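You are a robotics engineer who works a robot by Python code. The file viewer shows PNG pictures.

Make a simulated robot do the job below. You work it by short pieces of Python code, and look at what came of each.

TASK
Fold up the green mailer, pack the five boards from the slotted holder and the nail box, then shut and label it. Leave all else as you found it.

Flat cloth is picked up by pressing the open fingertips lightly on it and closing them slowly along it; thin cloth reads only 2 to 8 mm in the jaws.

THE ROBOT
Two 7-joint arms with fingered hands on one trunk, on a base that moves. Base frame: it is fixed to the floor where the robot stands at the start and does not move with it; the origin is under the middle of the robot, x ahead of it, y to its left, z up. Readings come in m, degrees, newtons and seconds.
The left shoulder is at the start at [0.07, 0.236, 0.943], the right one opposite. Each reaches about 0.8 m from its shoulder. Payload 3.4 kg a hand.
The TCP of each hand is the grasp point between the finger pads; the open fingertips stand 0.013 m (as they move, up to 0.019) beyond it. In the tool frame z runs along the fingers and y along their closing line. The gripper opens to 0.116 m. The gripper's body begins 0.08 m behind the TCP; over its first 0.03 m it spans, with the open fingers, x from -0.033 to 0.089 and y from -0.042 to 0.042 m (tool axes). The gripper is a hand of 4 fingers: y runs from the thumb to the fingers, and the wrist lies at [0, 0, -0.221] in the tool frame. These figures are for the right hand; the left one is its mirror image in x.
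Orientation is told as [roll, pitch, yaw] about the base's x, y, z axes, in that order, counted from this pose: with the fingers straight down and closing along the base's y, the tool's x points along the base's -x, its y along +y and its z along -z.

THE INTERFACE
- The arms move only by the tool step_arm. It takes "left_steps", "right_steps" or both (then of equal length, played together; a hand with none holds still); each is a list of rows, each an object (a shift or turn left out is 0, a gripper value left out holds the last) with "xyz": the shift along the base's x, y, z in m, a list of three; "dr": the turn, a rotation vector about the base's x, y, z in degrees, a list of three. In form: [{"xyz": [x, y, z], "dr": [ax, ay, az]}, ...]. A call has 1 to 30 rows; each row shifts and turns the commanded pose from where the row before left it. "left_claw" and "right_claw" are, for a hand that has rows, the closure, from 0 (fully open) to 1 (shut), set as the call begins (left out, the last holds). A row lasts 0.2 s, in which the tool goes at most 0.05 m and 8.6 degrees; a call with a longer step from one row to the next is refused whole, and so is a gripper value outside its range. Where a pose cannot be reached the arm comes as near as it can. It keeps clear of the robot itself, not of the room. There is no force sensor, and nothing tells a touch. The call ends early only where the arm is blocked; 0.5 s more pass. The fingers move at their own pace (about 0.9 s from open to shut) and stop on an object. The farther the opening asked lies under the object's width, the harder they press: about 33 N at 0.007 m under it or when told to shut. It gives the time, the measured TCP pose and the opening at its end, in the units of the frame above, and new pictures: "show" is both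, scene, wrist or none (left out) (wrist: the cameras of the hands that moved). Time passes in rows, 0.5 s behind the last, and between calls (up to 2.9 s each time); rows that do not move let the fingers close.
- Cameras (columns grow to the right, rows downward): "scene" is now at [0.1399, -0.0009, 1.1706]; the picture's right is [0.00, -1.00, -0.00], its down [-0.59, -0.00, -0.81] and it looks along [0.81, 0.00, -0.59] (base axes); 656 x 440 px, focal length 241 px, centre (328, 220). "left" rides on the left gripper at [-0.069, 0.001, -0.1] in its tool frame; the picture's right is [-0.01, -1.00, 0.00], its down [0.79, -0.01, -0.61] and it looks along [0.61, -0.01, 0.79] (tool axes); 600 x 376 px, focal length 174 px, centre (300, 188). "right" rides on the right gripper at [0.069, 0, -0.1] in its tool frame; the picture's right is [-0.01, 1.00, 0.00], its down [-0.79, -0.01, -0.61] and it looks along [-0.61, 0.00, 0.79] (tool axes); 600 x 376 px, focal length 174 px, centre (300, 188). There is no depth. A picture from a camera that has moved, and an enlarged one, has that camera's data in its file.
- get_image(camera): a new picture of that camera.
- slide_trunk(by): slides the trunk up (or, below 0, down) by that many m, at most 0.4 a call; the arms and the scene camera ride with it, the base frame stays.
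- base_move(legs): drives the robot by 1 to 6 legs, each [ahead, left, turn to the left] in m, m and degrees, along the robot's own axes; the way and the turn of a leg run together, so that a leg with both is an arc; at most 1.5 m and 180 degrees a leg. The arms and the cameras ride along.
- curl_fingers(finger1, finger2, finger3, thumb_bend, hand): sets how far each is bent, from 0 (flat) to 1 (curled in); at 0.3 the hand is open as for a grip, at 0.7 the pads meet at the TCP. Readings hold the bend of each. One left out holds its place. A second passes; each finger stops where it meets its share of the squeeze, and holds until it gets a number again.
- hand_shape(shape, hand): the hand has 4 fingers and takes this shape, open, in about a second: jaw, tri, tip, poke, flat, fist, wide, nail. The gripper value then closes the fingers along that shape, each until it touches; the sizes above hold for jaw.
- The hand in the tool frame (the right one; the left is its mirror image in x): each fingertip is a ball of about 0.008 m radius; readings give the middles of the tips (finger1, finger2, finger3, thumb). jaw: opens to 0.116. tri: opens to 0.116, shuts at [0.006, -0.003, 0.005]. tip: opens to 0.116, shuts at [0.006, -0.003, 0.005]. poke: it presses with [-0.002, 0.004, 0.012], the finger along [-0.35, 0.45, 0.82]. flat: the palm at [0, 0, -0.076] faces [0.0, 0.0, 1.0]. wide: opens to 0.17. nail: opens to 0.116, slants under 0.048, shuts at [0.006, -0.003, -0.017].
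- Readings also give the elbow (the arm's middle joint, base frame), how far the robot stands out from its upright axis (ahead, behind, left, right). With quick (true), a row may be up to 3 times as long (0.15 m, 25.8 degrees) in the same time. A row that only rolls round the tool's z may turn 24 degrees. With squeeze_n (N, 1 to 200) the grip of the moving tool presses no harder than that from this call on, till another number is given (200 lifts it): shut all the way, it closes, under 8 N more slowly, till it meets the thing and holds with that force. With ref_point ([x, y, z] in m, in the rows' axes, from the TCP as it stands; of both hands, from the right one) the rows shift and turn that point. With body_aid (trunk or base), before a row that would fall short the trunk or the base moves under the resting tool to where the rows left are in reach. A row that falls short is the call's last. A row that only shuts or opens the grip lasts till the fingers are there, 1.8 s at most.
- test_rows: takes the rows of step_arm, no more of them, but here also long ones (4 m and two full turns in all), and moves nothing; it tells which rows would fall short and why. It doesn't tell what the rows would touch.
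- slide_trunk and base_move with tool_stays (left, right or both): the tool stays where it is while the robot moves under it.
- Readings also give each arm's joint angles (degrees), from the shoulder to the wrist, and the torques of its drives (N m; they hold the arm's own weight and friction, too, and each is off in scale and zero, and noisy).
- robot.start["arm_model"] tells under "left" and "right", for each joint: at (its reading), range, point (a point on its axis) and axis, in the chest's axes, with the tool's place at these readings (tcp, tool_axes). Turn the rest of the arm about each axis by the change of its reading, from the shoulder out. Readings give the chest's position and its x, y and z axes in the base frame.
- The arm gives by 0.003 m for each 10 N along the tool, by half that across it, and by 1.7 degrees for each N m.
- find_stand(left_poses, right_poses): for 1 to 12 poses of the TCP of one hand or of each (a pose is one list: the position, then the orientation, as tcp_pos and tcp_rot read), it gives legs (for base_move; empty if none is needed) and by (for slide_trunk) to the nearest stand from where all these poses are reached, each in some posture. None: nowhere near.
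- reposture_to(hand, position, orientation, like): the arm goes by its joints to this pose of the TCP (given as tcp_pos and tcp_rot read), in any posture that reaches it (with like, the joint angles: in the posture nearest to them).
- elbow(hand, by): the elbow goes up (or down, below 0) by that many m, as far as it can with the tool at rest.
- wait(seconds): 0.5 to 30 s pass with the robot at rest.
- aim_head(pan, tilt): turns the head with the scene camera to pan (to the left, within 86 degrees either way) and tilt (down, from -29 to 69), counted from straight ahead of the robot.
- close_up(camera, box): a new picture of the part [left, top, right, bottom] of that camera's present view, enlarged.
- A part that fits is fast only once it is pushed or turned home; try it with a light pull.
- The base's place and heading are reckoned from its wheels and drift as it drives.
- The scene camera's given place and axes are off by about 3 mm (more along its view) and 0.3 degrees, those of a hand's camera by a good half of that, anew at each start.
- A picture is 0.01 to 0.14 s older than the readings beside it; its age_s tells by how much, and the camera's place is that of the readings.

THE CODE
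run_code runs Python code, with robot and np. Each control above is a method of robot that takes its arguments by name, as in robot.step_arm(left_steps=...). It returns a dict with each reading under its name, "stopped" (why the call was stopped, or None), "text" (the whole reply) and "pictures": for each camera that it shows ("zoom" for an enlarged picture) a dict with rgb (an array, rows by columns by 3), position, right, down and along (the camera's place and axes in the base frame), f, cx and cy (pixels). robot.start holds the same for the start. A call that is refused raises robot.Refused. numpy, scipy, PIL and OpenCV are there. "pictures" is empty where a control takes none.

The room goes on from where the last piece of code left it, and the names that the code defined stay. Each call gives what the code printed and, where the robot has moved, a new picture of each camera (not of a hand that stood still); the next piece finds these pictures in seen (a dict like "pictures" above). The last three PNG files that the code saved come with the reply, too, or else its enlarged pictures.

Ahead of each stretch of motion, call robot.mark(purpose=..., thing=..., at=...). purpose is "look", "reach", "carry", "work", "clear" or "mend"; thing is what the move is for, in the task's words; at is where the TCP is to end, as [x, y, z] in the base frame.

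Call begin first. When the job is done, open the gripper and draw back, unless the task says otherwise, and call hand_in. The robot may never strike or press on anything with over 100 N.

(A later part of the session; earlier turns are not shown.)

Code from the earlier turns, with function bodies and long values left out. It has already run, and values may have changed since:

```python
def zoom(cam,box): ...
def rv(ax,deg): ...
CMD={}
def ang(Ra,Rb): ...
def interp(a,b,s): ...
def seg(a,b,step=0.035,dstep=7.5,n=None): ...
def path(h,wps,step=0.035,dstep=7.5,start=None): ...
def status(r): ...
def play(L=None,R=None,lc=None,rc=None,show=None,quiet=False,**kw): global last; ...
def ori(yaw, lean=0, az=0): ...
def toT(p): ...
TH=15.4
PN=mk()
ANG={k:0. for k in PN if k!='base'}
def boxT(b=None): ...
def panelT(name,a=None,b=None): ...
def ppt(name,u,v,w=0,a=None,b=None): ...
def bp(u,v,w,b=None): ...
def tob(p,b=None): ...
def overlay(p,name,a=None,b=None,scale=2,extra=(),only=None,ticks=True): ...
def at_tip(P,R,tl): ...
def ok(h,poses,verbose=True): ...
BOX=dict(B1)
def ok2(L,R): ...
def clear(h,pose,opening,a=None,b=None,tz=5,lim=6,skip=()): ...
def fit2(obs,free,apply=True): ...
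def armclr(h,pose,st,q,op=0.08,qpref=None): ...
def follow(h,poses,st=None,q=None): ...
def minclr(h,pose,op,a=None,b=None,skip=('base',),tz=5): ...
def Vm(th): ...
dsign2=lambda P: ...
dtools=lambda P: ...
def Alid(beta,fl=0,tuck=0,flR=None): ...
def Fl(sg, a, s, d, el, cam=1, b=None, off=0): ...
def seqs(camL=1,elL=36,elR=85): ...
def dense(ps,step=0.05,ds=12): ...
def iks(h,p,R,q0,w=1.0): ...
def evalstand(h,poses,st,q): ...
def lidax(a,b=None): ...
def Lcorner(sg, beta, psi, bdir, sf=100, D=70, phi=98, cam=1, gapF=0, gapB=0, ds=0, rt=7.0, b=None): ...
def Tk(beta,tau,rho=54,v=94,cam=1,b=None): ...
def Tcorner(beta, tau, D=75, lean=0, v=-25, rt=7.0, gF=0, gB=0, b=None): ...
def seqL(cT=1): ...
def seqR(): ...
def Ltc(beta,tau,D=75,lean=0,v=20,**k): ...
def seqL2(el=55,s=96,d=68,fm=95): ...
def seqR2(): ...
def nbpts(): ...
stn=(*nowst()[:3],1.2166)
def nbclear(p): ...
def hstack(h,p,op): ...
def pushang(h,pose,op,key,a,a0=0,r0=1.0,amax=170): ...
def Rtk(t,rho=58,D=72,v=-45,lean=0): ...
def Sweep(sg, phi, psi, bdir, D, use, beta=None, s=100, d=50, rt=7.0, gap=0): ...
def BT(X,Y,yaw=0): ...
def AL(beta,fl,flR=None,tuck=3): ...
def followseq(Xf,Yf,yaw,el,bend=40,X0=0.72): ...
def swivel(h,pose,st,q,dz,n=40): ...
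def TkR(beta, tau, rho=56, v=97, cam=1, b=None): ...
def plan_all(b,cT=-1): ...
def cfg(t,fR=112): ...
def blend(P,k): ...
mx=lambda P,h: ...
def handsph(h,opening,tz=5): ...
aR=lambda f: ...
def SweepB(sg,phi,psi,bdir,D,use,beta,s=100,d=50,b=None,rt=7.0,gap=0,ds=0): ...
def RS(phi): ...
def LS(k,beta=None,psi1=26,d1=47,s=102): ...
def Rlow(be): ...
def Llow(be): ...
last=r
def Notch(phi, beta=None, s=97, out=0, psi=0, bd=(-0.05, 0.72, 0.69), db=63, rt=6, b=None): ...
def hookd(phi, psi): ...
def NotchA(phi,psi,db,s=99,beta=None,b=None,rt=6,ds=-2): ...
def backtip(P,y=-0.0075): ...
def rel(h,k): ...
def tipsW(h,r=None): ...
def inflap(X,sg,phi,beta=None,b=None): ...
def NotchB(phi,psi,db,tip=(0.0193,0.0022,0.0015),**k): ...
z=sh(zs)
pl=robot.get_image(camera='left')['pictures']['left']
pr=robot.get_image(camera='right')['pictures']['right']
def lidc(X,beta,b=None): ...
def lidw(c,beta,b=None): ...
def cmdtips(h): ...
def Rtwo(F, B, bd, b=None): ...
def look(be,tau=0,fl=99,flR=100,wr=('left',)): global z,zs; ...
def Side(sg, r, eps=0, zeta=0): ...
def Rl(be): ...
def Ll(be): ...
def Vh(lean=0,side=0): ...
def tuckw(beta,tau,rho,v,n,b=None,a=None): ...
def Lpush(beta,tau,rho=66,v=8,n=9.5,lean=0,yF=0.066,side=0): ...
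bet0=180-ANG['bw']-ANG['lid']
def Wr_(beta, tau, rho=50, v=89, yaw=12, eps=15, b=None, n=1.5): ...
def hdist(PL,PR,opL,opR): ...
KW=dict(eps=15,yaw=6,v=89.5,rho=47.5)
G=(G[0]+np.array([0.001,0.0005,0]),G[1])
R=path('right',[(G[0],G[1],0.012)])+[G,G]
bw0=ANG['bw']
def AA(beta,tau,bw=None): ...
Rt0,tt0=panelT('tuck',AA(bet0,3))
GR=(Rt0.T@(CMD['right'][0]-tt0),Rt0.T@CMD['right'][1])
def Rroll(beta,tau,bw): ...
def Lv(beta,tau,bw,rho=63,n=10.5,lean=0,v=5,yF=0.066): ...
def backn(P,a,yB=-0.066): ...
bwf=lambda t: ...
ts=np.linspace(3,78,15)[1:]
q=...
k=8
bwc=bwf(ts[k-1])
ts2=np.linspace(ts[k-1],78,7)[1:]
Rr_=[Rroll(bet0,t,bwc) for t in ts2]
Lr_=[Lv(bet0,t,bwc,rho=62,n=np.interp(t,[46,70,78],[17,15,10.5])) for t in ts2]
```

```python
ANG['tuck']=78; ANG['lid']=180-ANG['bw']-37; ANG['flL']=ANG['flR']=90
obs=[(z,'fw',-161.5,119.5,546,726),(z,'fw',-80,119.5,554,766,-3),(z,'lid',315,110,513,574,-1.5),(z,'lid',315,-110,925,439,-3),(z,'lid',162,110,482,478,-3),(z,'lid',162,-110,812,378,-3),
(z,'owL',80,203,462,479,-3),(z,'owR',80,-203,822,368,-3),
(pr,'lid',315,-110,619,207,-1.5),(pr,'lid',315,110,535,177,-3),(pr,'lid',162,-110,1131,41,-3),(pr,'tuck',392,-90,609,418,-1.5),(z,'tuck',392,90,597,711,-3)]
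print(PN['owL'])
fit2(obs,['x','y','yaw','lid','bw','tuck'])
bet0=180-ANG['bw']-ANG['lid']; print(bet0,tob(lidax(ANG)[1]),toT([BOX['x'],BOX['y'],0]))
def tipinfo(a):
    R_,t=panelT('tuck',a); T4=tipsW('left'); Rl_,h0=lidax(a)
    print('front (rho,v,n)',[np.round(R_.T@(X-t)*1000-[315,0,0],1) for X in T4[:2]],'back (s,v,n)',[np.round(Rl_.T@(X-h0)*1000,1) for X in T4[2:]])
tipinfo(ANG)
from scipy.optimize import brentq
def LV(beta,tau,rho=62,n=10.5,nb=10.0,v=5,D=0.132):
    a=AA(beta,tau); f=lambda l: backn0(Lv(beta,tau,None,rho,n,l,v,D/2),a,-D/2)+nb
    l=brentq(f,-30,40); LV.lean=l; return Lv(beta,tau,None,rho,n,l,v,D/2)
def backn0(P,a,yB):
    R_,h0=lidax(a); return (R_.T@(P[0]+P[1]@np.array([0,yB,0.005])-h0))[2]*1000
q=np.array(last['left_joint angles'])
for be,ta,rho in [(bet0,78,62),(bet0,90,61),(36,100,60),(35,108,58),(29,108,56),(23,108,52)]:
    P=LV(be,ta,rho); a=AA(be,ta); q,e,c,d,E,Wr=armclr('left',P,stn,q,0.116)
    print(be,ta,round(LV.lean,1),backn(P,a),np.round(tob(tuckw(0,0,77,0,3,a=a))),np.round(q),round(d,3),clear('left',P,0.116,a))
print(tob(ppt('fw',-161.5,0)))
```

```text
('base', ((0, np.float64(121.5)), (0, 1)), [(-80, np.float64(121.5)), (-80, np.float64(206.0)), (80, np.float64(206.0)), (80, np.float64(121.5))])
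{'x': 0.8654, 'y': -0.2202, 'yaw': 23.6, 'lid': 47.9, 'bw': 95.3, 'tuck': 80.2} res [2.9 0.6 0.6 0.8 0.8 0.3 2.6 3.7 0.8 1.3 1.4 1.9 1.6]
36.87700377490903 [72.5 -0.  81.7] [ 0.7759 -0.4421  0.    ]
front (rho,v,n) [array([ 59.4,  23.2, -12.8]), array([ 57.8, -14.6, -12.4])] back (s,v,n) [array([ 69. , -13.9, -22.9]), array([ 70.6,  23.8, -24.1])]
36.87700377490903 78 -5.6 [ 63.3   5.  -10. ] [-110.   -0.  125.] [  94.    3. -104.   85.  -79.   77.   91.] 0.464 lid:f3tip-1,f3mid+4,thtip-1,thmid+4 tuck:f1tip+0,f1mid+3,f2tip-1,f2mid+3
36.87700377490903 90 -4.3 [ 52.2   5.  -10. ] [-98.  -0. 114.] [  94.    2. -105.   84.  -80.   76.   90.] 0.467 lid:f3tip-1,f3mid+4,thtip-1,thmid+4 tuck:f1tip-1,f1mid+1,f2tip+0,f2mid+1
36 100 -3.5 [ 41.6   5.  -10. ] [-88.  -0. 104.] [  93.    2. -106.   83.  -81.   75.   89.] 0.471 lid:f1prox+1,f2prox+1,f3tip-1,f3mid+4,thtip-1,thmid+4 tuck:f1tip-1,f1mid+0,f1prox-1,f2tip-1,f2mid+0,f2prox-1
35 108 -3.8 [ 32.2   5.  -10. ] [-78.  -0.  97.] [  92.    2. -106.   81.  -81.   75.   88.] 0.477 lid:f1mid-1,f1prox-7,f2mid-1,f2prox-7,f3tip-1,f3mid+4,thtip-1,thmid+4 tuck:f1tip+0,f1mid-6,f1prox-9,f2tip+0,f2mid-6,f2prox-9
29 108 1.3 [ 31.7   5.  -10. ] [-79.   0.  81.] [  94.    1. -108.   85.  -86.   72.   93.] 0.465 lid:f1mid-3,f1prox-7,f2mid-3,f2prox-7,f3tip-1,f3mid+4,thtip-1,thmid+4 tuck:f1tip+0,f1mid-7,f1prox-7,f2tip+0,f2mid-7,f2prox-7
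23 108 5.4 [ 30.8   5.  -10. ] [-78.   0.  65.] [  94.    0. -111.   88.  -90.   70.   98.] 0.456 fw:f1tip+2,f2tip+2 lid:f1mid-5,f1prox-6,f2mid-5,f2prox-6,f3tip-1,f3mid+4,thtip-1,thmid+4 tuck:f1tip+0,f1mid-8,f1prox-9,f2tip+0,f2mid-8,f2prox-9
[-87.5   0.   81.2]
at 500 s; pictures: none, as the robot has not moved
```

```python
def LV2(beta,tau,rho=62,yF=66,yB=40,n=10.5,nb=10.0,v=5):
    a=AA(beta,tau); f=lambda l: backn0(Lv(beta,tau,None,rho,n,l,v,yF/1000),a,-yB/1000)+nb
    l=brentq(f,-30,60); LV2.lean=l; return Lv(beta,tau,None,rho,n,l,v,yF/1000)
def opn(y): return 2*(y-8)/1000
for yF,yB in [(66,30),(66,15),(66,8),(48,48),(42,42),(55,30)]:
    print(yF,yB); q=np.array(last['left_joint angles'])
    for be,ta,rho in [(bet0,79,61),(35,107,58),(29,107,56),(24,107,53)]:
        P=LV2(be,ta,rho,yF,yB); a=AA(be,ta); q,e,c,d,E,Wr=armclr('left',P,stn,q,0.116)
        print('  ',round(be),ta,round(LV2.lean,1),backn(P,a,-yB/1000)[0],np.round(q),round(d,3),clear('left',P,(opn(yF),opn(yB)),a,lim=4).replace('f1','F').replace('th','T'))
```

```text
66 30
   37 79 8.1 107.1 [ 101.    1. -107.   95.  -88.   75.  104.] 0.432 lid:f3tip-1,Ttip-1 tuck:Ftip+0,Fmid+4,f2tip+0,f2mid+4
   35 107 10.6 78.9 [ 100.    0. -110.   93.  -92.   73.  103.] 0.441 lid:f3tip-1,Ttip-1 tuck:Ftip-1,Fmid+1,f2tip-1,f2mid+1
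   29 107 14.9 77.5 [ 100.   -1. -112.   95.  -96.   72.  109.] 0.432 lid:f3tip-1,Ttip-1 tuck:Ftip-1,Fmid+1,f2tip-1,f2mid+1
   24 107 17.6 75.8 [ 100.   -3. -114.   97.  -99.   71.  112.] 0.428 fw:Ftip+4,f2tip+4 lid:f3tip-1,Ttip-1 tuck:Ftip+0,Fmid+0,Fprox+3,f2tip+0,f2mid+0,f2prox+3
66 15
   37 79 20.0 130.7 [ 107.   -2. -109.  102.  -96.   76.  116.] 0.408 lid:f3tip-1,Ttip-1 tuck:Ftip+0,f2tip+0
   35 107 22.8 102.9 [ 106.   -3. -113.  100. -100.   74.  116.] 0.415 lid:f3tip-1,Ttip-1 tuck:Ftip+0,Fmid+2,f2tip-1,f2mid+2
   29 107 26.3 100.6 [ 106.   -6. -115.  101. -104.   74.  121.] 0.41 lid:f3tip-1,Ttip-1 tuck:Ftip-1,Fmid+2,f2tip+0,f2mid+2
   24 107 27.9 97.6 [ 105.   -7. -116.  102. -106.   74.  124.] 0.41 fw:Ftip+4,f2tip+4 lid:f3tip-1,Ttip-1 tuck:Ftip+0,Fmid+2,f2tip+0,f2mid+2
66 8
   37 79 29.6 145.5 [ 111.   -7. -111.  106. -101.   78.  125.] 0.392 lid:f3tip-1,Ttip-1 tuck:Ftip+0,f2tip+0
   35 107 32.8 118.2 [ 110.   -8. -115.  105. -106.   77.  127.] 0.399 lid:f3tip-1,Ttip-1 tuck:Ftip-1,Fmid+3,f2tip-1,f2mid+3
   29 107 35.2 114.5 [ 109.  -11. -117.  105. -109.   77.  131.] 0.398 lid:f3tip-1,Ttip-1 tuck:Ftip-1,Fmid+3,f2tip-1,f2mid+3
   24 107 35.5 110.0 [ 108.  -12. -118.  104. -110.   77.  132.] 0.4 fw:Ftip+4,f2tip+4 lid:f3tip-1,Ttip-1 tuck:Ftip-1,Fmid+2,f2tip-1,f2mid+2
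48 48
   37 79 8.1 107.1 [ 101.    0. -107.   98.  -89.   74.  107.] 0.423 lid:f3tip-1,Ttip-1 tuck:Ftip+0,f2tip+0
   35 107 10.6 78.9 [ 100.   -0. -110.   95.  -92.   72.  106.] 0.432 lid:f3tip-1,Ttip-1 tuck:Ftip+0,Fmid+3,f2tip+0,f2mid+3
   29 107 14.9 77.5 [ 100.   -2. -112.   98.  -97.   71.  112.] 0.424 lid:f3tip-1,Ttip-1 tuck:Ftip-1,Fmid+3,f2tip-1,f2mid+3
   24 107 17.6 75.8 [ 100.   -4. -114.   99. -100.   71.  116.] 0.421 fw:Ftip+4,f2tip+4 lid:f3tip-1,Ttip-1 tuck:Ftip-1,Fmid+3,f2tip-1,f2mid+3
42 42
   37 79 17.0 125.5 [ 106.   -3. -109.  103.  -95.   75.  117.] 0.404 lid:f3tip-1,Ttip-1 tuck:Ftip+0,f2tip+0
   35 107 19.7 97.5 [ 104.   -4. -112.  101.  -99.   73.  117.] 0.412 lid:f3tip-1,Ttip-1 tuck:Ftip-1,f2tip-1
   29 107 23.5 95.5 [ 104.   -7. -115.  102. -103.   73.  123.] 0.408 lid:f3tip-1,Ttip-1 tuck:Ftip+0,f2tip-1
   24 107 25.4 92.9 [ 103.   -8. -116.  102. -105.   73.  125.] 0.407 fw:Ftip+4,f2tip+4 lid:f3tip-1,Ttip-1 tuck:Ftip-1,f2tip-1
55 30
   37 79 16.1 123.8 [ 105.   -2. -108.  101.  -94.   75.  114.] 0.41 lid:f3tip-1,Ttip-1 tuck:Ftip+0,f2tip+0
   35 107 18.7 95.8 [ 104.   -3. -112.   99.  -98.   73.  114.] 0.418 lid:f3tip-1,Ttip-1 tuck:Ftip+0,Fmid+3,f2tip-1,f2mid+3
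   29 107 22.6 93.9 [ 104.   -5. -114.  101. -102.   73.  119.] 0.413 lid:f3tip-1,Ttip-1 tuck:Ftip-1,Fmid+3,f2tip-1,f2mid+3
   24 107 24.6 91.3 [ 103.   -7. -116.  101. -104.   73.  122.] 0.412 fw:Ftip+4,f2tip+4 lid:f3tip-1,Ttip-1 tuck:Ftip-1,Fmid+3,f2tip-1,f2mid+3
at 500 s; pictures: none, as the robot has not moved
```

```python
print(last['left_bend'])
PV=LV2(bet0,79.5,60.5,66,30,n=10.8,nb=10.8); print(LV2.lean,np.round(tob(PV[0]+PV[1]@np.array([0,0.066,0.005])),1),np.round(tob(CMD['left'][0]+CMD['left'][1]@np.array([0,0.066,0.005])),1))
L=seg(CMD['left'],PV,n=3)
print([hdist(P,CMD['right'],0.116,0.003) for P in L])
if ok('left',L):
    robot.mark(purpose='reach',thing='corner of lid and tuck',at=list(map(float,PV[0])))
    play(L=L,quiet=True)
    last=robot.curl_fingers(finger3=0.549,thumb_bend=0.549,hand='left'); status(last); print(last['left_fingertips'],last['left_bend'])
    look(bet0,tau=80,fl=90,flR=90,wr=('right','left')); tipinfo(ANG)
```

```text
[0.3, 0.3, 0.3, 0.3]
8.492640474788475 [-101.8    5.   140.4] [-102.5    5.2  141.3]
[55, 55, 55]
t 502.0 stopped None
left [ 0.8301 -0.2312  0.9616] [-8.5, -0.4, 113.6] err mm [ 0.8 -0.8  2.7] deg 0.4 open 0.0824 elb [0.7091, 0.0388, 1.2629] q [101.9, 2.3, -106.2, 96.6, -88.2, 75.6, 104.0]
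right [ 0.8243 -0.3416  0.9492] [-80.5, 40.4, -164.1] err mm [ 0.3 -0.8 -0.3] deg 0.5 open 0.0006 elb [0.6545, -0.7128, 1.1426] q [26.3, 77.3, -63.2, 104.4, -11.2, 57.7, -163.1]
chest [0.4294, -0.2557, 1.213]
[[-0.0188, 0.0669, 0.0052], [0.019, 0.0657, 0.0042], [0.0194, -0.0343, 0.005], [-0.0189, -0.0314, 0.0053]] [0.3, 0.3, 0.52, 0.54]
front (rho,v,n) [array([ 59. ,  22.8, -13.6]), array([ 57.6, -15. , -13.5])] back (s,v,n) [array([105.4, -15.4, -16.1]), array([107.4,  22.9, -14.1])]
at 502 s; pictures: scene, left, a.png, b.png, c.png
```

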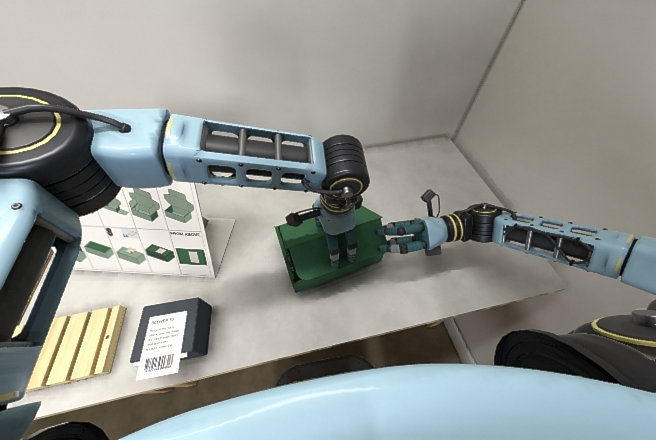

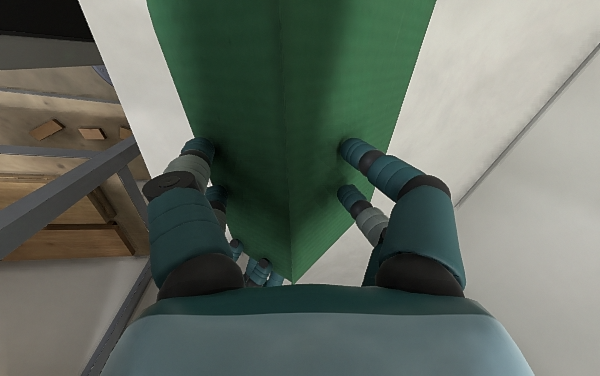

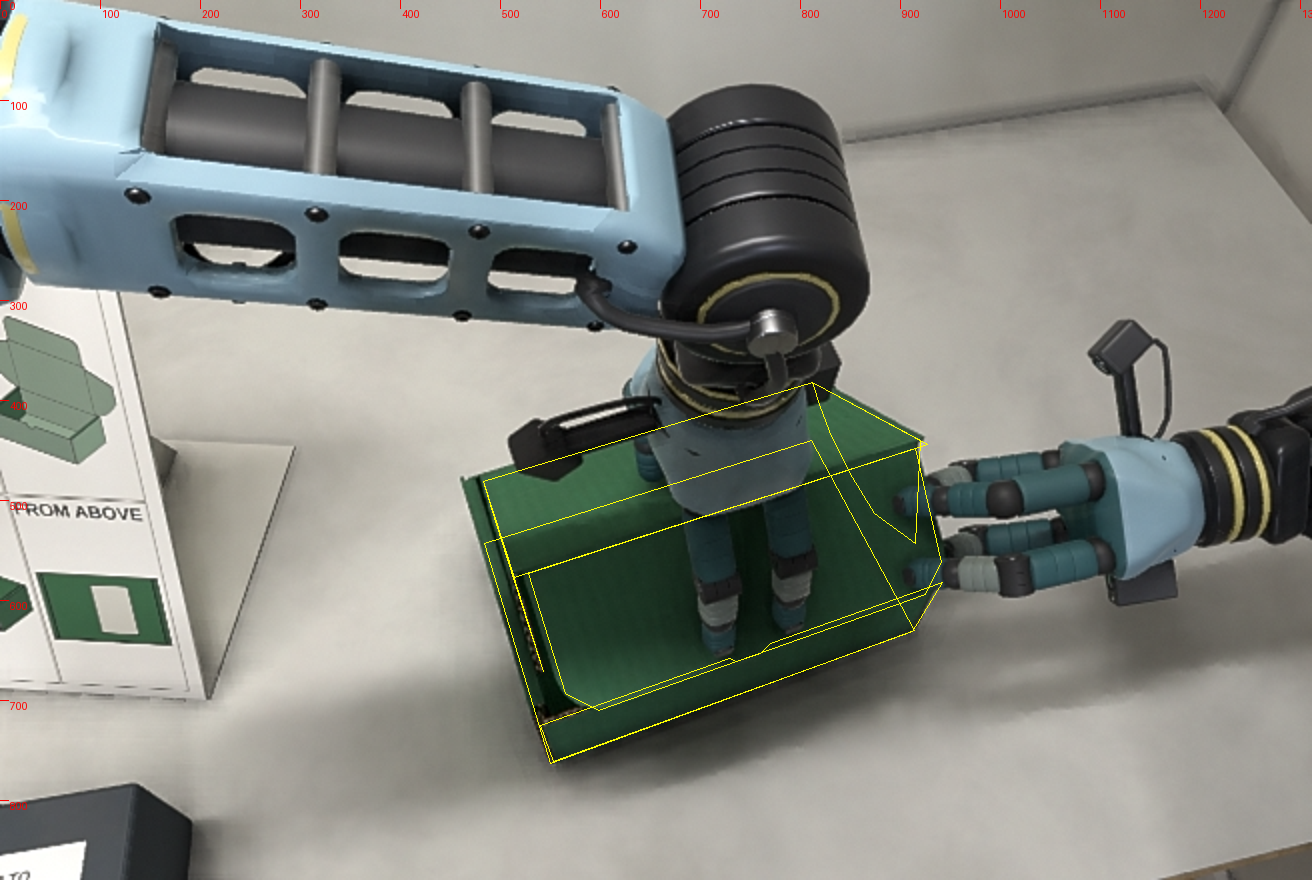

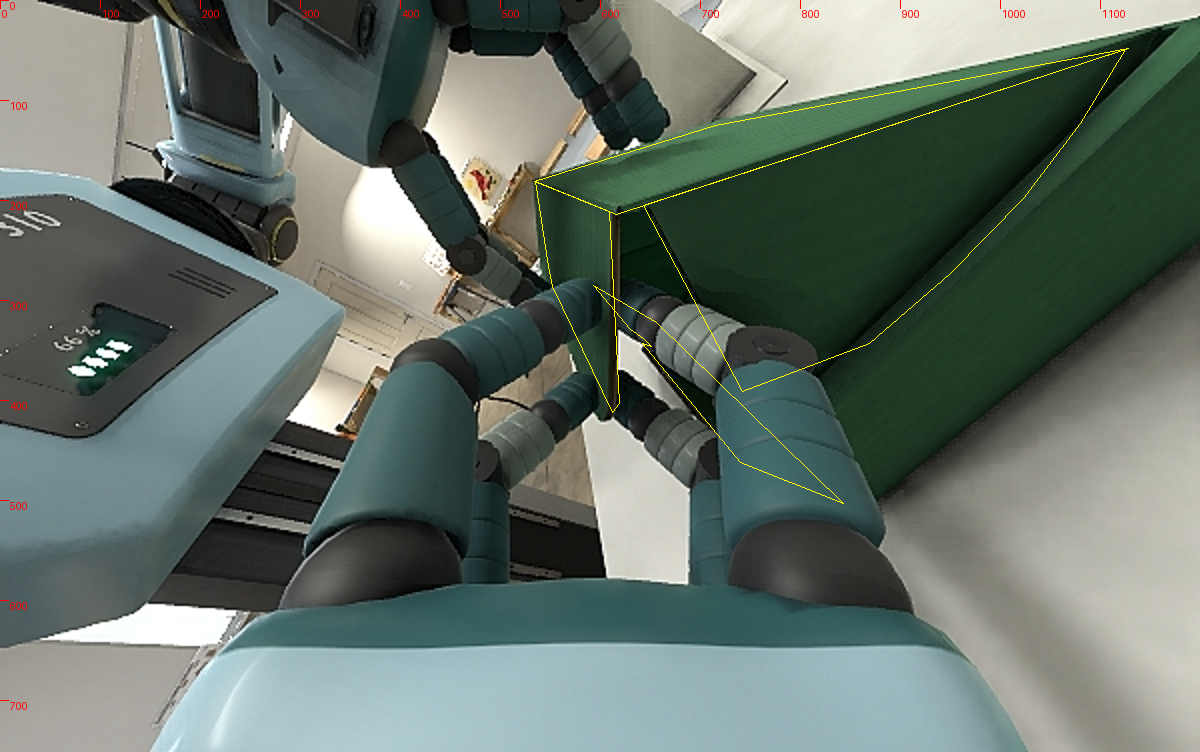

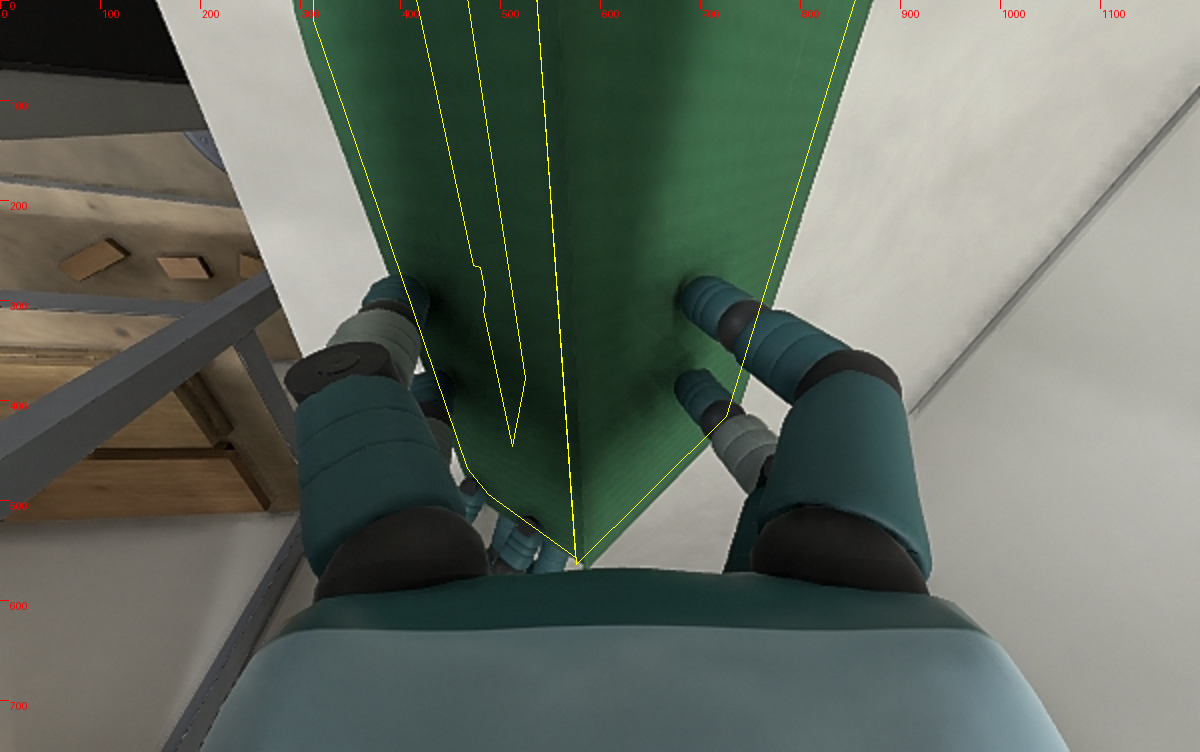

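```python
Rb=boxT()[0]
def LW(be,ta,rho,n=10.5,nb=10.0): 
    P=LV2(be,ta,rho,66,31,n=n,nb=nb); return (P[0]+np.array([-0.0008,0.0003,-0.0015]),P[1])
P0=CMD['right']; no=-panelT('tuck',AA(bet0,80))[0][:,2]
Pa=(P0[0]+no*0.002,P0[1]); Pb=(P0[0]+no*0.004-P0[1][:,2]*0.045,P0[1])
Rpark=Rb@rv([1,0,0],30)@ori(90,0,0)@rv([0,0,1],180)
print(np.round(Rb.T@Rpark,2),np.round(Rb.T@P0[1],2))
Pk=(bp(-30,-175,165),Rpark)
R=[Pa]+path('right',[(Pb[0],Pb[1],0.016),Pk],start=Pa,step=0.03,dstep=8)
for P,f_ in zip(R,follow('right',R)): print(np.round(tob(P[0])),f_[0],f_[1][0],minclr('right',P,0.011,AA(bet0,80),skip=('base',)),hdist(CMD['left'],P,0.116,0.011))
print(ok('right',R),ang(P0[1],Rpark))
```

```text
[[ 0.    1.    0.  ]
 [ 0.87 -0.    0.5 ]
 [ 0.5  -0.   -0.87]] [[ 0.75  0.61  0.24]
 [-0.1  -0.25  0.96]
 [ 0.65 -0.75 -0.13]]
[-88. -94. 147.] [  26.   78.  -63.  105.  -10.   58. -164.] 0.442 (-0.9, 'tuck:f2tip') 54
[ -92. -108.  150.] [  26.   80.  -63.  103.   -9.   61. -165.] 0.439 (-3.6, 'tuck:f2tip') 69
[ -96. -123.  152.] [  25.   82.  -63.  102.   -8.   63. -165.] 0.435 (9.1, 'tuck:f2tip') 84
[-100. -137.  154.] [  25.   83.  -63.  101.   -8.   66. -166.] 0.432 (23.7, 'tuck:f2tip') 98
[ -93. -141.  156.] [  28.   82.  -61.  100.  -15.   67. -164.] 0.438 (25.8, 'flR:f1tip') 100
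[ -86. -145.  157.] [  32.   80.  -60.   99.  -22.   68. -162.] 0.445 (24.2, 'flR:f1tip') 102
[ -79. -149.  158.] [  35.   79.  -59.   98.  -29.   70. -161.] 0.452 (23.6, 'flR:f1tip') 104
[ -72. -152.  159.] [  38.   77.  -58.   98.  -36.   72. -160.] 0.459 (24.1, 'flR:f1tip') 107
[ -65. -156.  160.] [  42.   76.  -57.   98.  -43.   74. -159.] 0.467 (25.4, 'flR:f1tip') 110
[ -58. -160.  161.] [  45.   74.  -57.   98.  -49.   76. -159.] 0.475 (26.9, 'lid:thtip') 114
[ -51. -164.  162.] [  48.   73.  -57.   99.  -56.   78. -160.] 0.483 (27.5, 'flR:thtip') 118
[ -44. -168.  163.] [  50.   71.  -57.  100.  -62.   79. -160.] 0.491 (28.8, 'flR:thtip') 118
[ -37. -171.  164.] [  53.   70.  -57.  101.  -68.   81. -161.] 0.498 (31.3, 'flR:thtip') 109
[ -30. -175.  165.] [  55.   69.  -57.  102.  -73.   82. -162.] 0.504 (35.1, 'flR:thtip') 102
True 77.13590942287149
at 502 s; pictures: scene
```

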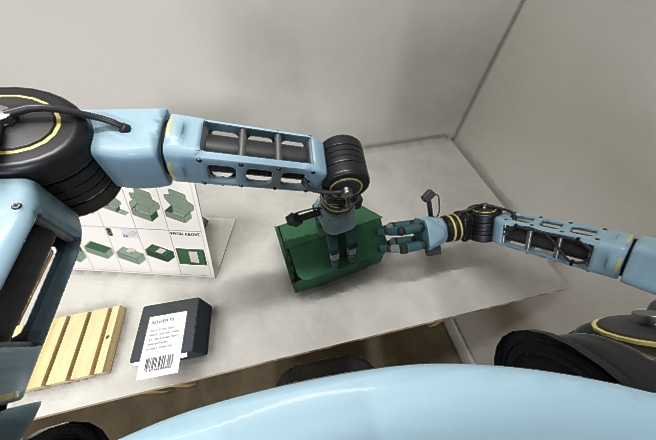

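```python
Pa=(P0[0]+no*0.001,P0[1]); Pb=(P0[0]+no*0.001+Rb@np.array([0,-0.05,0]),P0[1])
R=[Pa,Pa]+seg(Pa,Pb,n=4)
print([minclr('right',P,0.011,AA(bet0,80),skip=('base',)) for P in R],[f[1][0] for f in follow('right',R)])
L=[LW(bet0,80.5,60)]*4+[LW(bet0-0.1*i,t,60-0.3*i) for i,t in enumerate((83,86,89.5,93))]
if ok2(L,R):
    robot.mark(purpose='work',thing='tuck of the mailer lid',at=list(map(float,L[-1][0])))
    play(L=L,R=R,rc=1-0.011/0.116)
    look(bet0-0.3,tau=93,fl=90,flR=90,wr=('right','left')); tipinfo(AA(bet0-0.3,93)); print(last['left_fingertips'],last['left_bend'])
```

```text
[(-1.5, 'flR:f1mid'), (-1.5, 'flR:f1mid'), (0.2, 'tuck:f2tip'), (5.5, 'flR:f1tip'), (14.4, 'flR:f1tip'), (25.7, 'flR:f1tip')] [np.float64(0.443), np.float64(0.443), np.float64(0.442), np.float64(0.441), np.float64(0.441), np.float64(0.441)]
t 504.0 stopped None
left [ 0.8361 -0.2253  0.9496] [-8.7, -0.2, 113.6] err mm [-1.3  1.   2.4] deg 0.6 open 0.084 elb [0.7121, 0.0366, 1.2556] q [100.6, 2.5, -107.4, 95.4, -89.4, 74.3, 102.9]
right [ 0.8433 -0.3877  0.9489] [-80.5, 40.9, -164.2] err mm [-0.1 -0.8 -1.3] deg 0.3 open 0.0116 elb [0.652, -0.7146, 1.1501] q [25.9, 79.2, -61.7, 97.0, -9.7, 66.6, -164.4]
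chest [0.4299, -0.2565, 1.2137]
front (rho,v,n) [array([ 59.5,  26.1, -14.6]), array([ 59.5, -13. , -14.5])] back (s,v,n) [array([ 93.7, -12.6,  -9.7]), array([93.9, 25.9, -9.7])]
[[-0.0191, 0.068, 0.0043], [0.02, 0.0679, 0.0042], [0.0196, -0.0315, 0.0053], [-0.0189, -0.0314, 0.0053]] [0.28, 0.28, 0.54, 0.54]
at 504 s; pictures: scene, right, left, a.png, b.png, c.png
```

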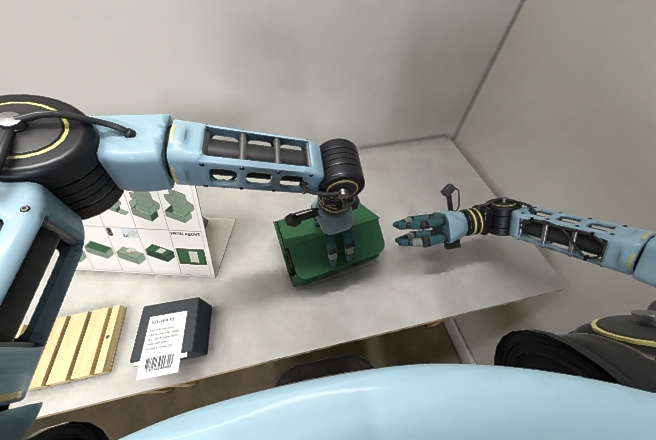

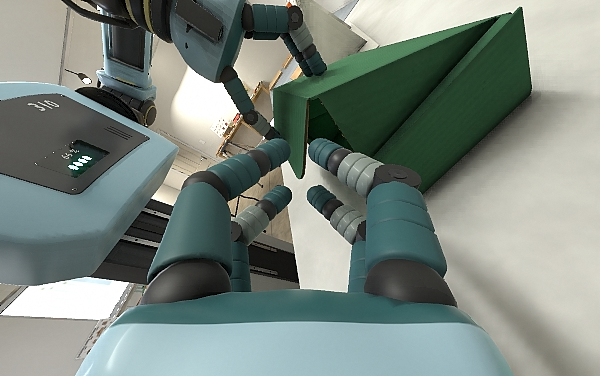

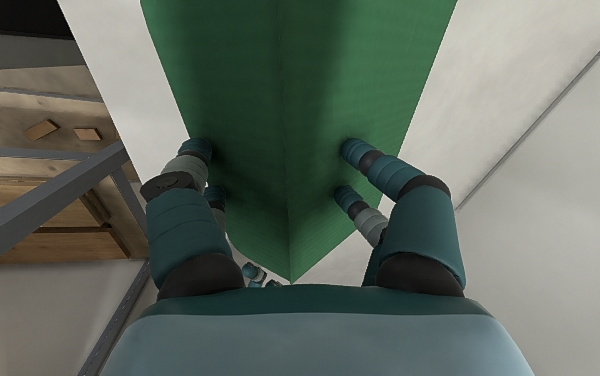

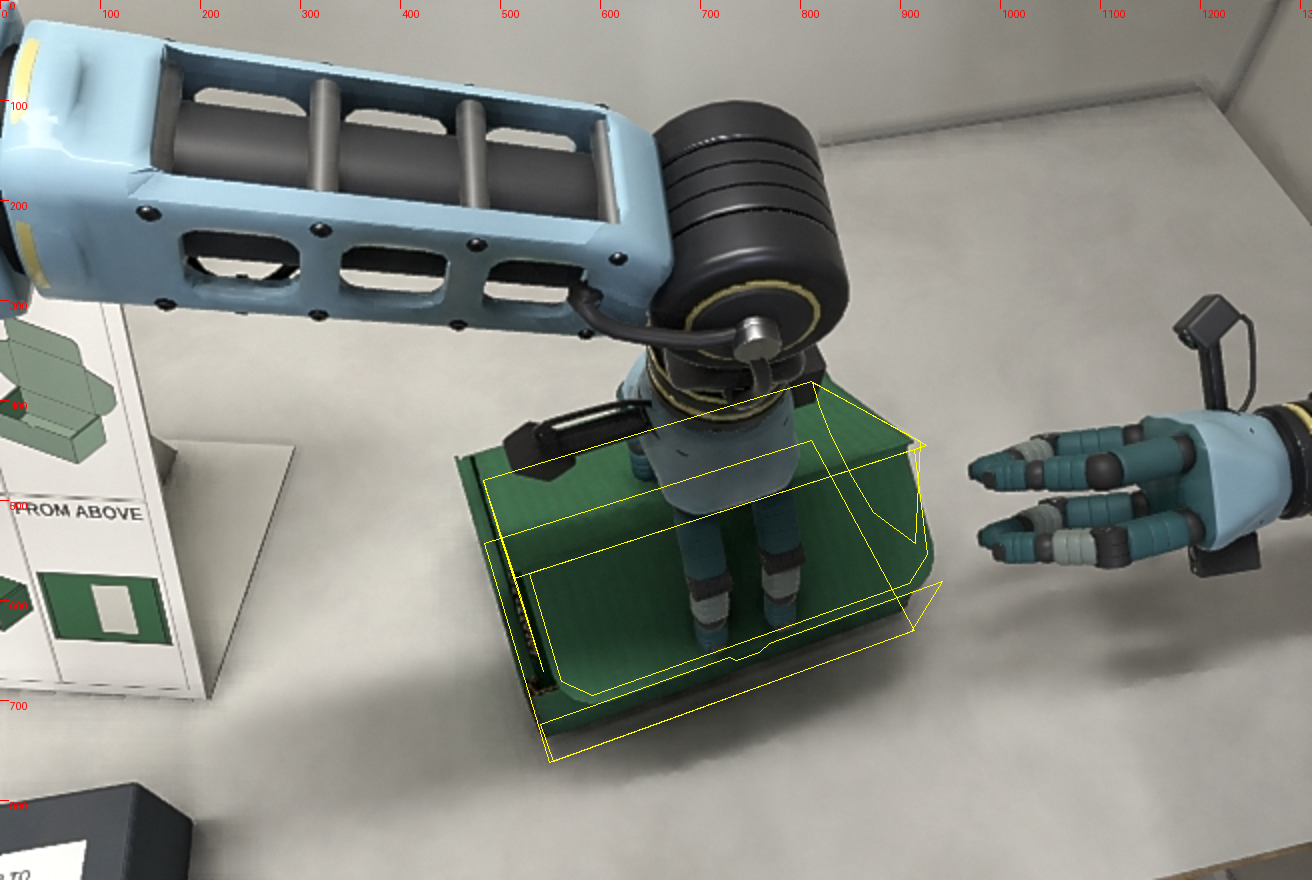

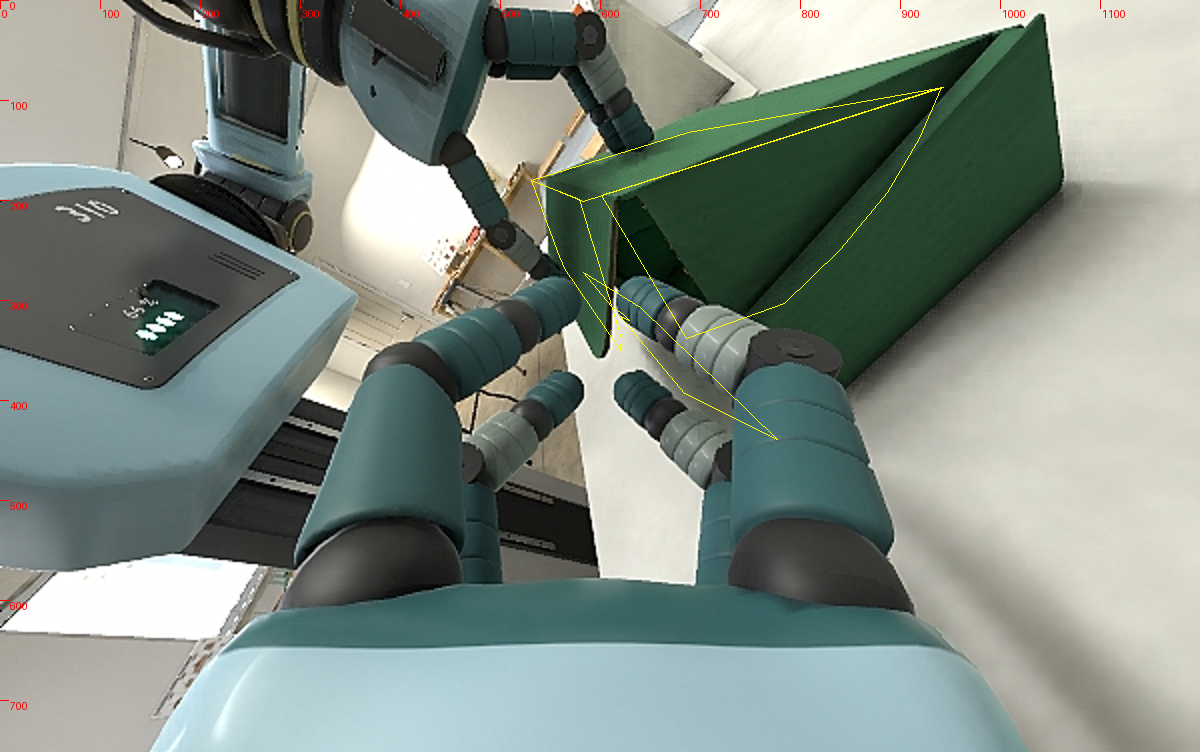

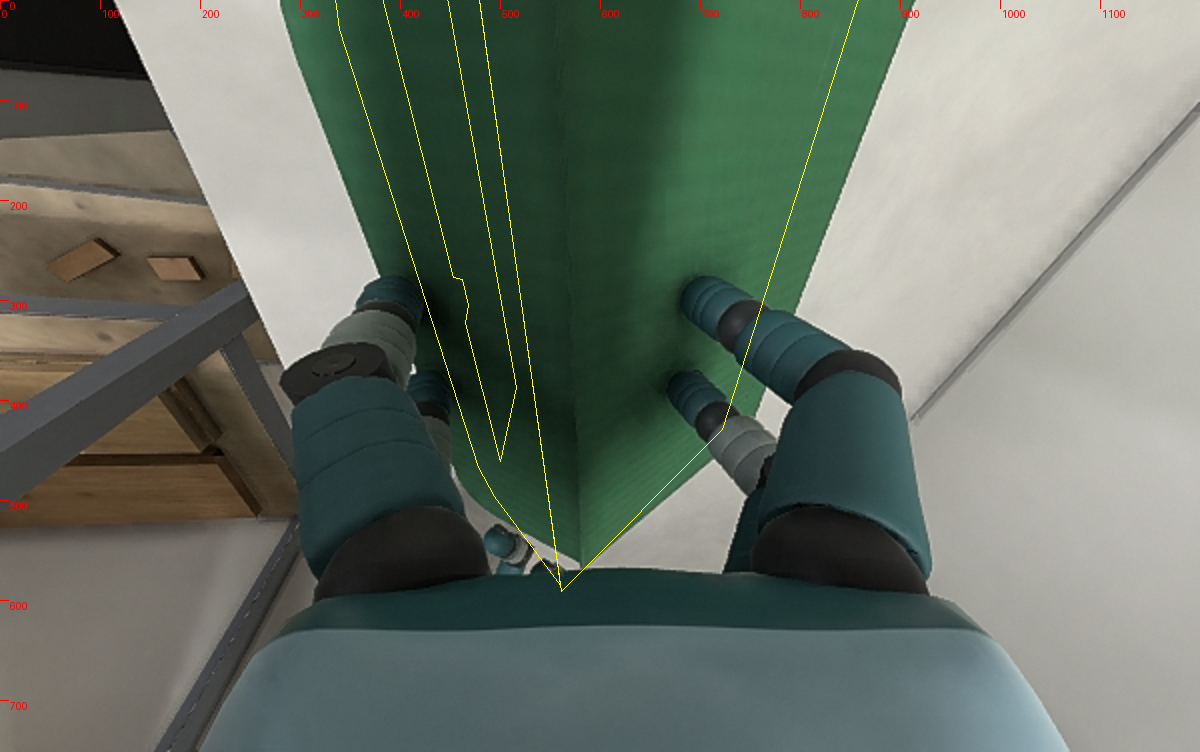

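```python
ANG['tuck']=68; ANG['lid']=180-ANG['bw']-31
obs=[(z,'fw',-80,119.5,544,735,-3),(z,'lid',315,110,510,573,-1.5),(z,'lid',315,-110,916,440,-3),(z,'lid',162,110,475,456,-3),
(z,'owL',80,206,457,457,-3),
(pr,'lid',315,-110,618,199,-1.5),(pr,'lid',315,110,546,179,-3),(pr,'lid',162,-110,996,32,-3),(pr,'tuck',392,-90,601,357,-1.5),(pr,'owR',80,-206,1043,14,-3),(pr,'base',80,-121.5,1063,186,-3),(z,'tuck',392,90,594,700,-3),(pl,'lid',315,-110,584,570,-3)]
fit2(obs,['x','y','yaw','lid','bw','tuck'])
bet1=180-ANG['bw']-ANG['lid']; print(bet1,tob(lidax(ANG)[1]),toT([BOX['x'],BOX['y'],0]),BOX['yaw']-TH); tipinfo(ANG)
print('tuck tip',tob(tuckw(0,0,77,0,3,a=ANG)),'wall',tob(ppt('fw',-161.5,0)))
overlay(z,'a.png',only=['lid','flL','flR','tuck','fw','base'],scale=2); overlay(pr,'b.png',only=['flR','lid','tuck','fw','owR'],scale=2)
z3=zoom('right',[255,70,400,200]); overlay(z3,'c.png',only=[],scale=2)
```

```text
{'x': 0.8804, 'y': -0.2139, 'yaw': 23.1, 'lid': 53.6, 'bw': 94.8, 'tuck': 70.9} res [3.2 2.  0.7 1.6 3.9 0.6 2.6 2.9 0.9 1.6 0.7 3.3 1.7]
31.55009073544285 [73.1 -0.  81.7] [ 0.792 -0.44   0.   ] 7.743919955581704
front (rho,v,n) [array([ 61.5,  25.5, -11.1]), array([ 61.3, -13.6, -10.8])] back (s,v,n) [array([106.7, -12.5,  -9.1]), array([107.1,  26. ,  -8.9])]
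tuck tip [-118.7    0.   115.3] wall [-87.5  -0.   81.2]
at 504 s; pictures: a.png, b.png, c.png
```

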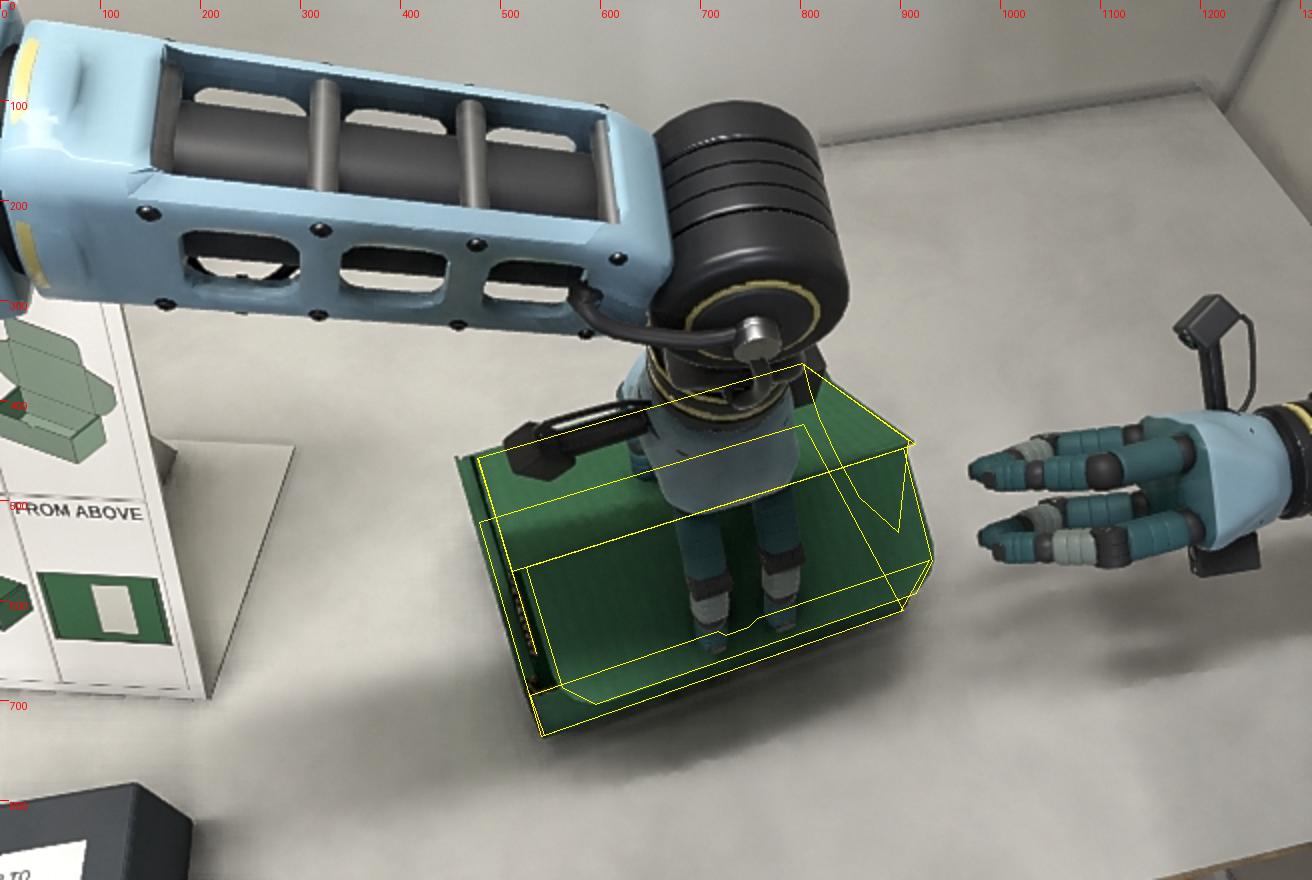

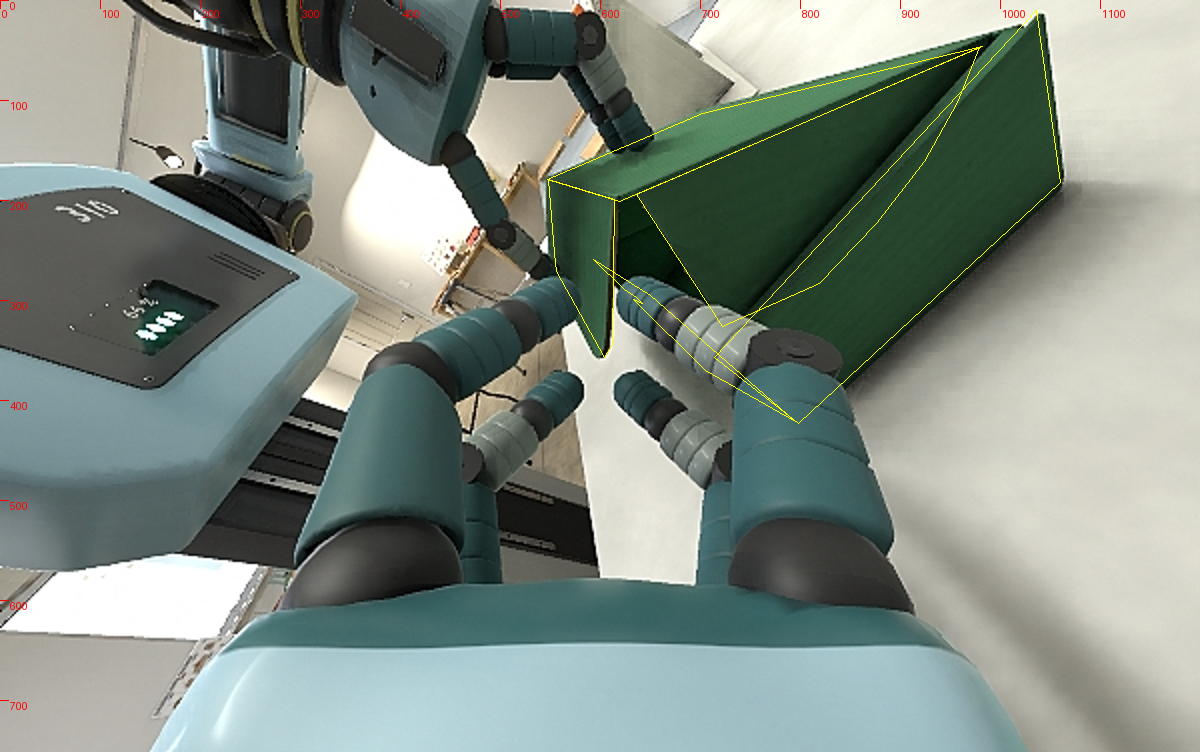

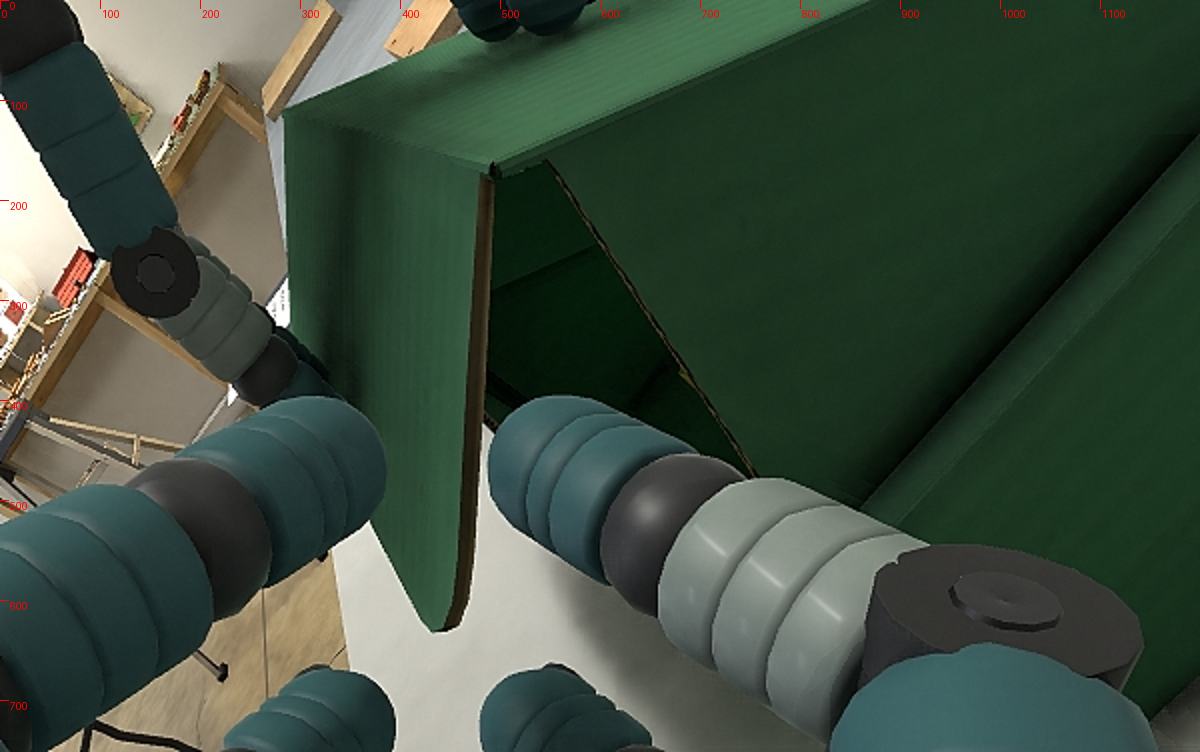

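```python
bet0=bet1; Rb=boxT()[0]; a=dict(ANG); P0=CMD['right']
Rs=Rb@rv([1,0,0],8)@ori(180)
print(np.round(Rb.T@Rs,2),ang(P0[1],Rs))
def Stop(gap=0,w=48,v=-40): return at_tip(bp(83-w*np.tan(np.radians(ANG['bw']-90))+8.5+gap,v,w),Rs,(-0.019,0,0.005))
S0=Stop(); S1=Stop(16,w=62); S2=Stop(30,w=120,v=-75)
W1=(bp(10,-185,165),interp(P0,S0,0.5)[1]); W2=(bp(100,-140,150),interp(P0,S0,0.9)[1])
R=path('right',[W1,W2,S2,(S1[0],S1[1],0.03),(S0[0],S0[1],0.008)],step=0.04,dstep=8)
q=np.array(last['right_joint angles'])
for i,(P,f_) in enumerate(zip(R,follow('right',R))):
    op=min(0.1,0.011+0.026*(i+1)); q,e,c,d,E,Wr=armclr('right',P,stn,q,op)
    print(i,np.round(tob(P[0])),f_[0],f_[1][0],round(d,3),minclr('right',P,op,a),hdist(CMD['left'],P,(0.116,0.046),op))
print(ok('right',R),mx(R,'right'),clear('right',S0,0.1,a))
```

```text
[[ 1.   -0.   -0.  ]
 [-0.   -0.99  0.14]
 [-0.   -0.14 -0.99]] 79.46878411589589
0 [ -80. -153.  150.] [  31.   80.  -61.   98.  -17.   63. -153.] 0.444 0.425 (32.2, 'lid:thtip') 106
1 [ -57. -161.  154.] [  36.   80.  -61.   98.  -26.   60. -141.] 0.45 0.424 (31.5, 'lid:thtip') 98
2 [ -35. -169.  158.] [  42.   78.  -61.   97.  -37.   59. -127.] 0.462 0.425 (27.7, 'lid:f3tip') 93
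3 [ -12. -177.  161.] [  48.   74.  -61.   96.  -49.   61. -114.] 0.478 0.431 (28.4, 'lid:f3tip') 98
4 [  10. -185.  165.] [  55.   70.  -63.   93.  -59.   66. -103.] 0.501 0.44 (41.1, 'lid:f3tip') 107
5 [  32. -174.  161.] [ 61.  63. -65.  91. -70.  69. -91.] 0.53 0.446 (40.7, 'lid:f3tip') 93
6 [  55. -162.  158.] [ 66.  56. -68.  87. -78.  73. -82.] 0.562 0.458 (45.2, 'lid:f3tip') 85
7 [  78. -151.  154.] [ 71.  48. -72.  81. -85.  78. -75.] 0.595 0.477 (51.5, 'lid:f3tip') 85
8 [ 100. -140.  150.] [ 76.  38. -75.  72. -90.  83. -71.] 0.627 0.501 (57.3, 'lid:f3tip') 92
9 [ 115. -108.  138.] [ 77.  30. -78.  66. -93.  84. -67.] 0.648 0.517 (48.3, 'owR:f2tip') 87
10 [130. -76. 125.] [ 78.  20. -80.  56. -95.  85. -65.] 0.666 0.537 (34.4, 'owR:f2tip') 94
11 [127. -64. 106.] [ 76.  19. -81.  56. -96.  83. -64.] 0.665 0.537 (21.5, 'owR:f2tip') 88
12 [124. -52.  86.] [ 74.  17. -82.  56. -97.  81. -63.] 0.665 0.538 (19.4, 'owR:f2mid') 77
13 [121. -41.  67.] [ 73.  16. -83.  55. -98.  79. -62.] 0.664 0.54 (15.7, 'bw:f2tip') 69
14 [116. -41.  62.] [ 72.  17. -83.  57. -98.  78. -61.] 0.662 0.536 (10.4, 'bw:f2tip') 65
15 [111. -41.  58.] [ 71.  18. -83.  59. -98.  78. -61.] 0.66 0.532 (5.1, 'bw:f2tip') 62
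16 [106. -41.  53.] [ 71.  19. -83.  60. -99.  77. -60.] 0.658 0.529 (-0.2, 'bw:f2tip') 58
True 7.946878411589593 bw:f2tip+0,f2mid+0,f2prox+4,f3tip+1,f3mid+1 lid:f2mid+3,f2prox+4,f3mid+3 iwR:f2mid+6
at 504 s; pictures: scene
```

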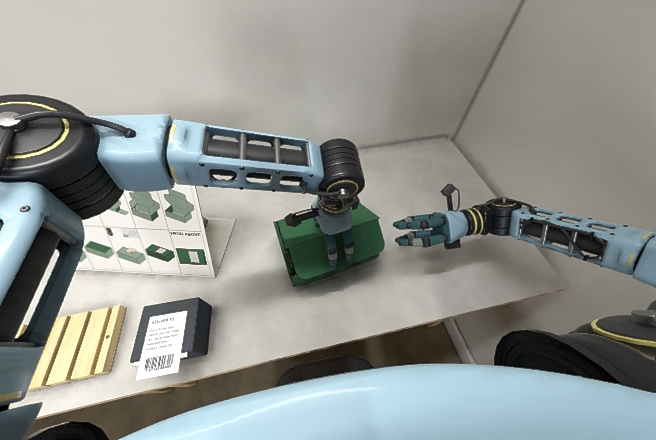

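```python
robot.mark(purpose='reach',thing='back wall of the mailer',at=list(map(float,S0[0])))
play(R=R,rc=1-0.1/0.116); look(bet0,tau=ANG['tuck'],fl=90,flR=90,wr=('right','left')); tipinfo(ANG); print([np.round(tob(X)) for X in tipsW('right')])
```

```text
t 508.6 stopped None
left [ 0.8367 -0.2255  0.9478] [-9.0, -0.1, 113.5] err mm [-0.7  0.8  0.6] deg 0.3 open 0.0839 elb [0.7097, 0.0359, 1.2581] q [100.6, 2.3, -107.6, 95.6, -89.9, 74.0, 103.5]
right [ 0.9937 -0.2106  0.8568] [-8.0, -0.2, -156.7] err mm [-0.5 -1.2  0. ] deg 0.3 open 0.1002 elb [0.8105, -0.4686, 1.1335] q [71.4, 18.4, -84.3, 60.6, -98.3, 76.9, -59.1]
chest [0.4311, -0.2541, 1.2156]
front (rho,v,n) [array([62.5, 25.2, -9. ]), array([ 62.2, -13.9,  -8.8])] back (s,v,n) [array([105.5, -12.9,  -7.9]), array([105.8,  25.6,  -7.8])]
[array([124., -98.,  41.]), array([ 86., -99.,  40.]), array([86., 16., 56.]), array([124.,  16.,  56.])]
at 509 s; pictures: scene, right, a.png, b.png, c.png
```

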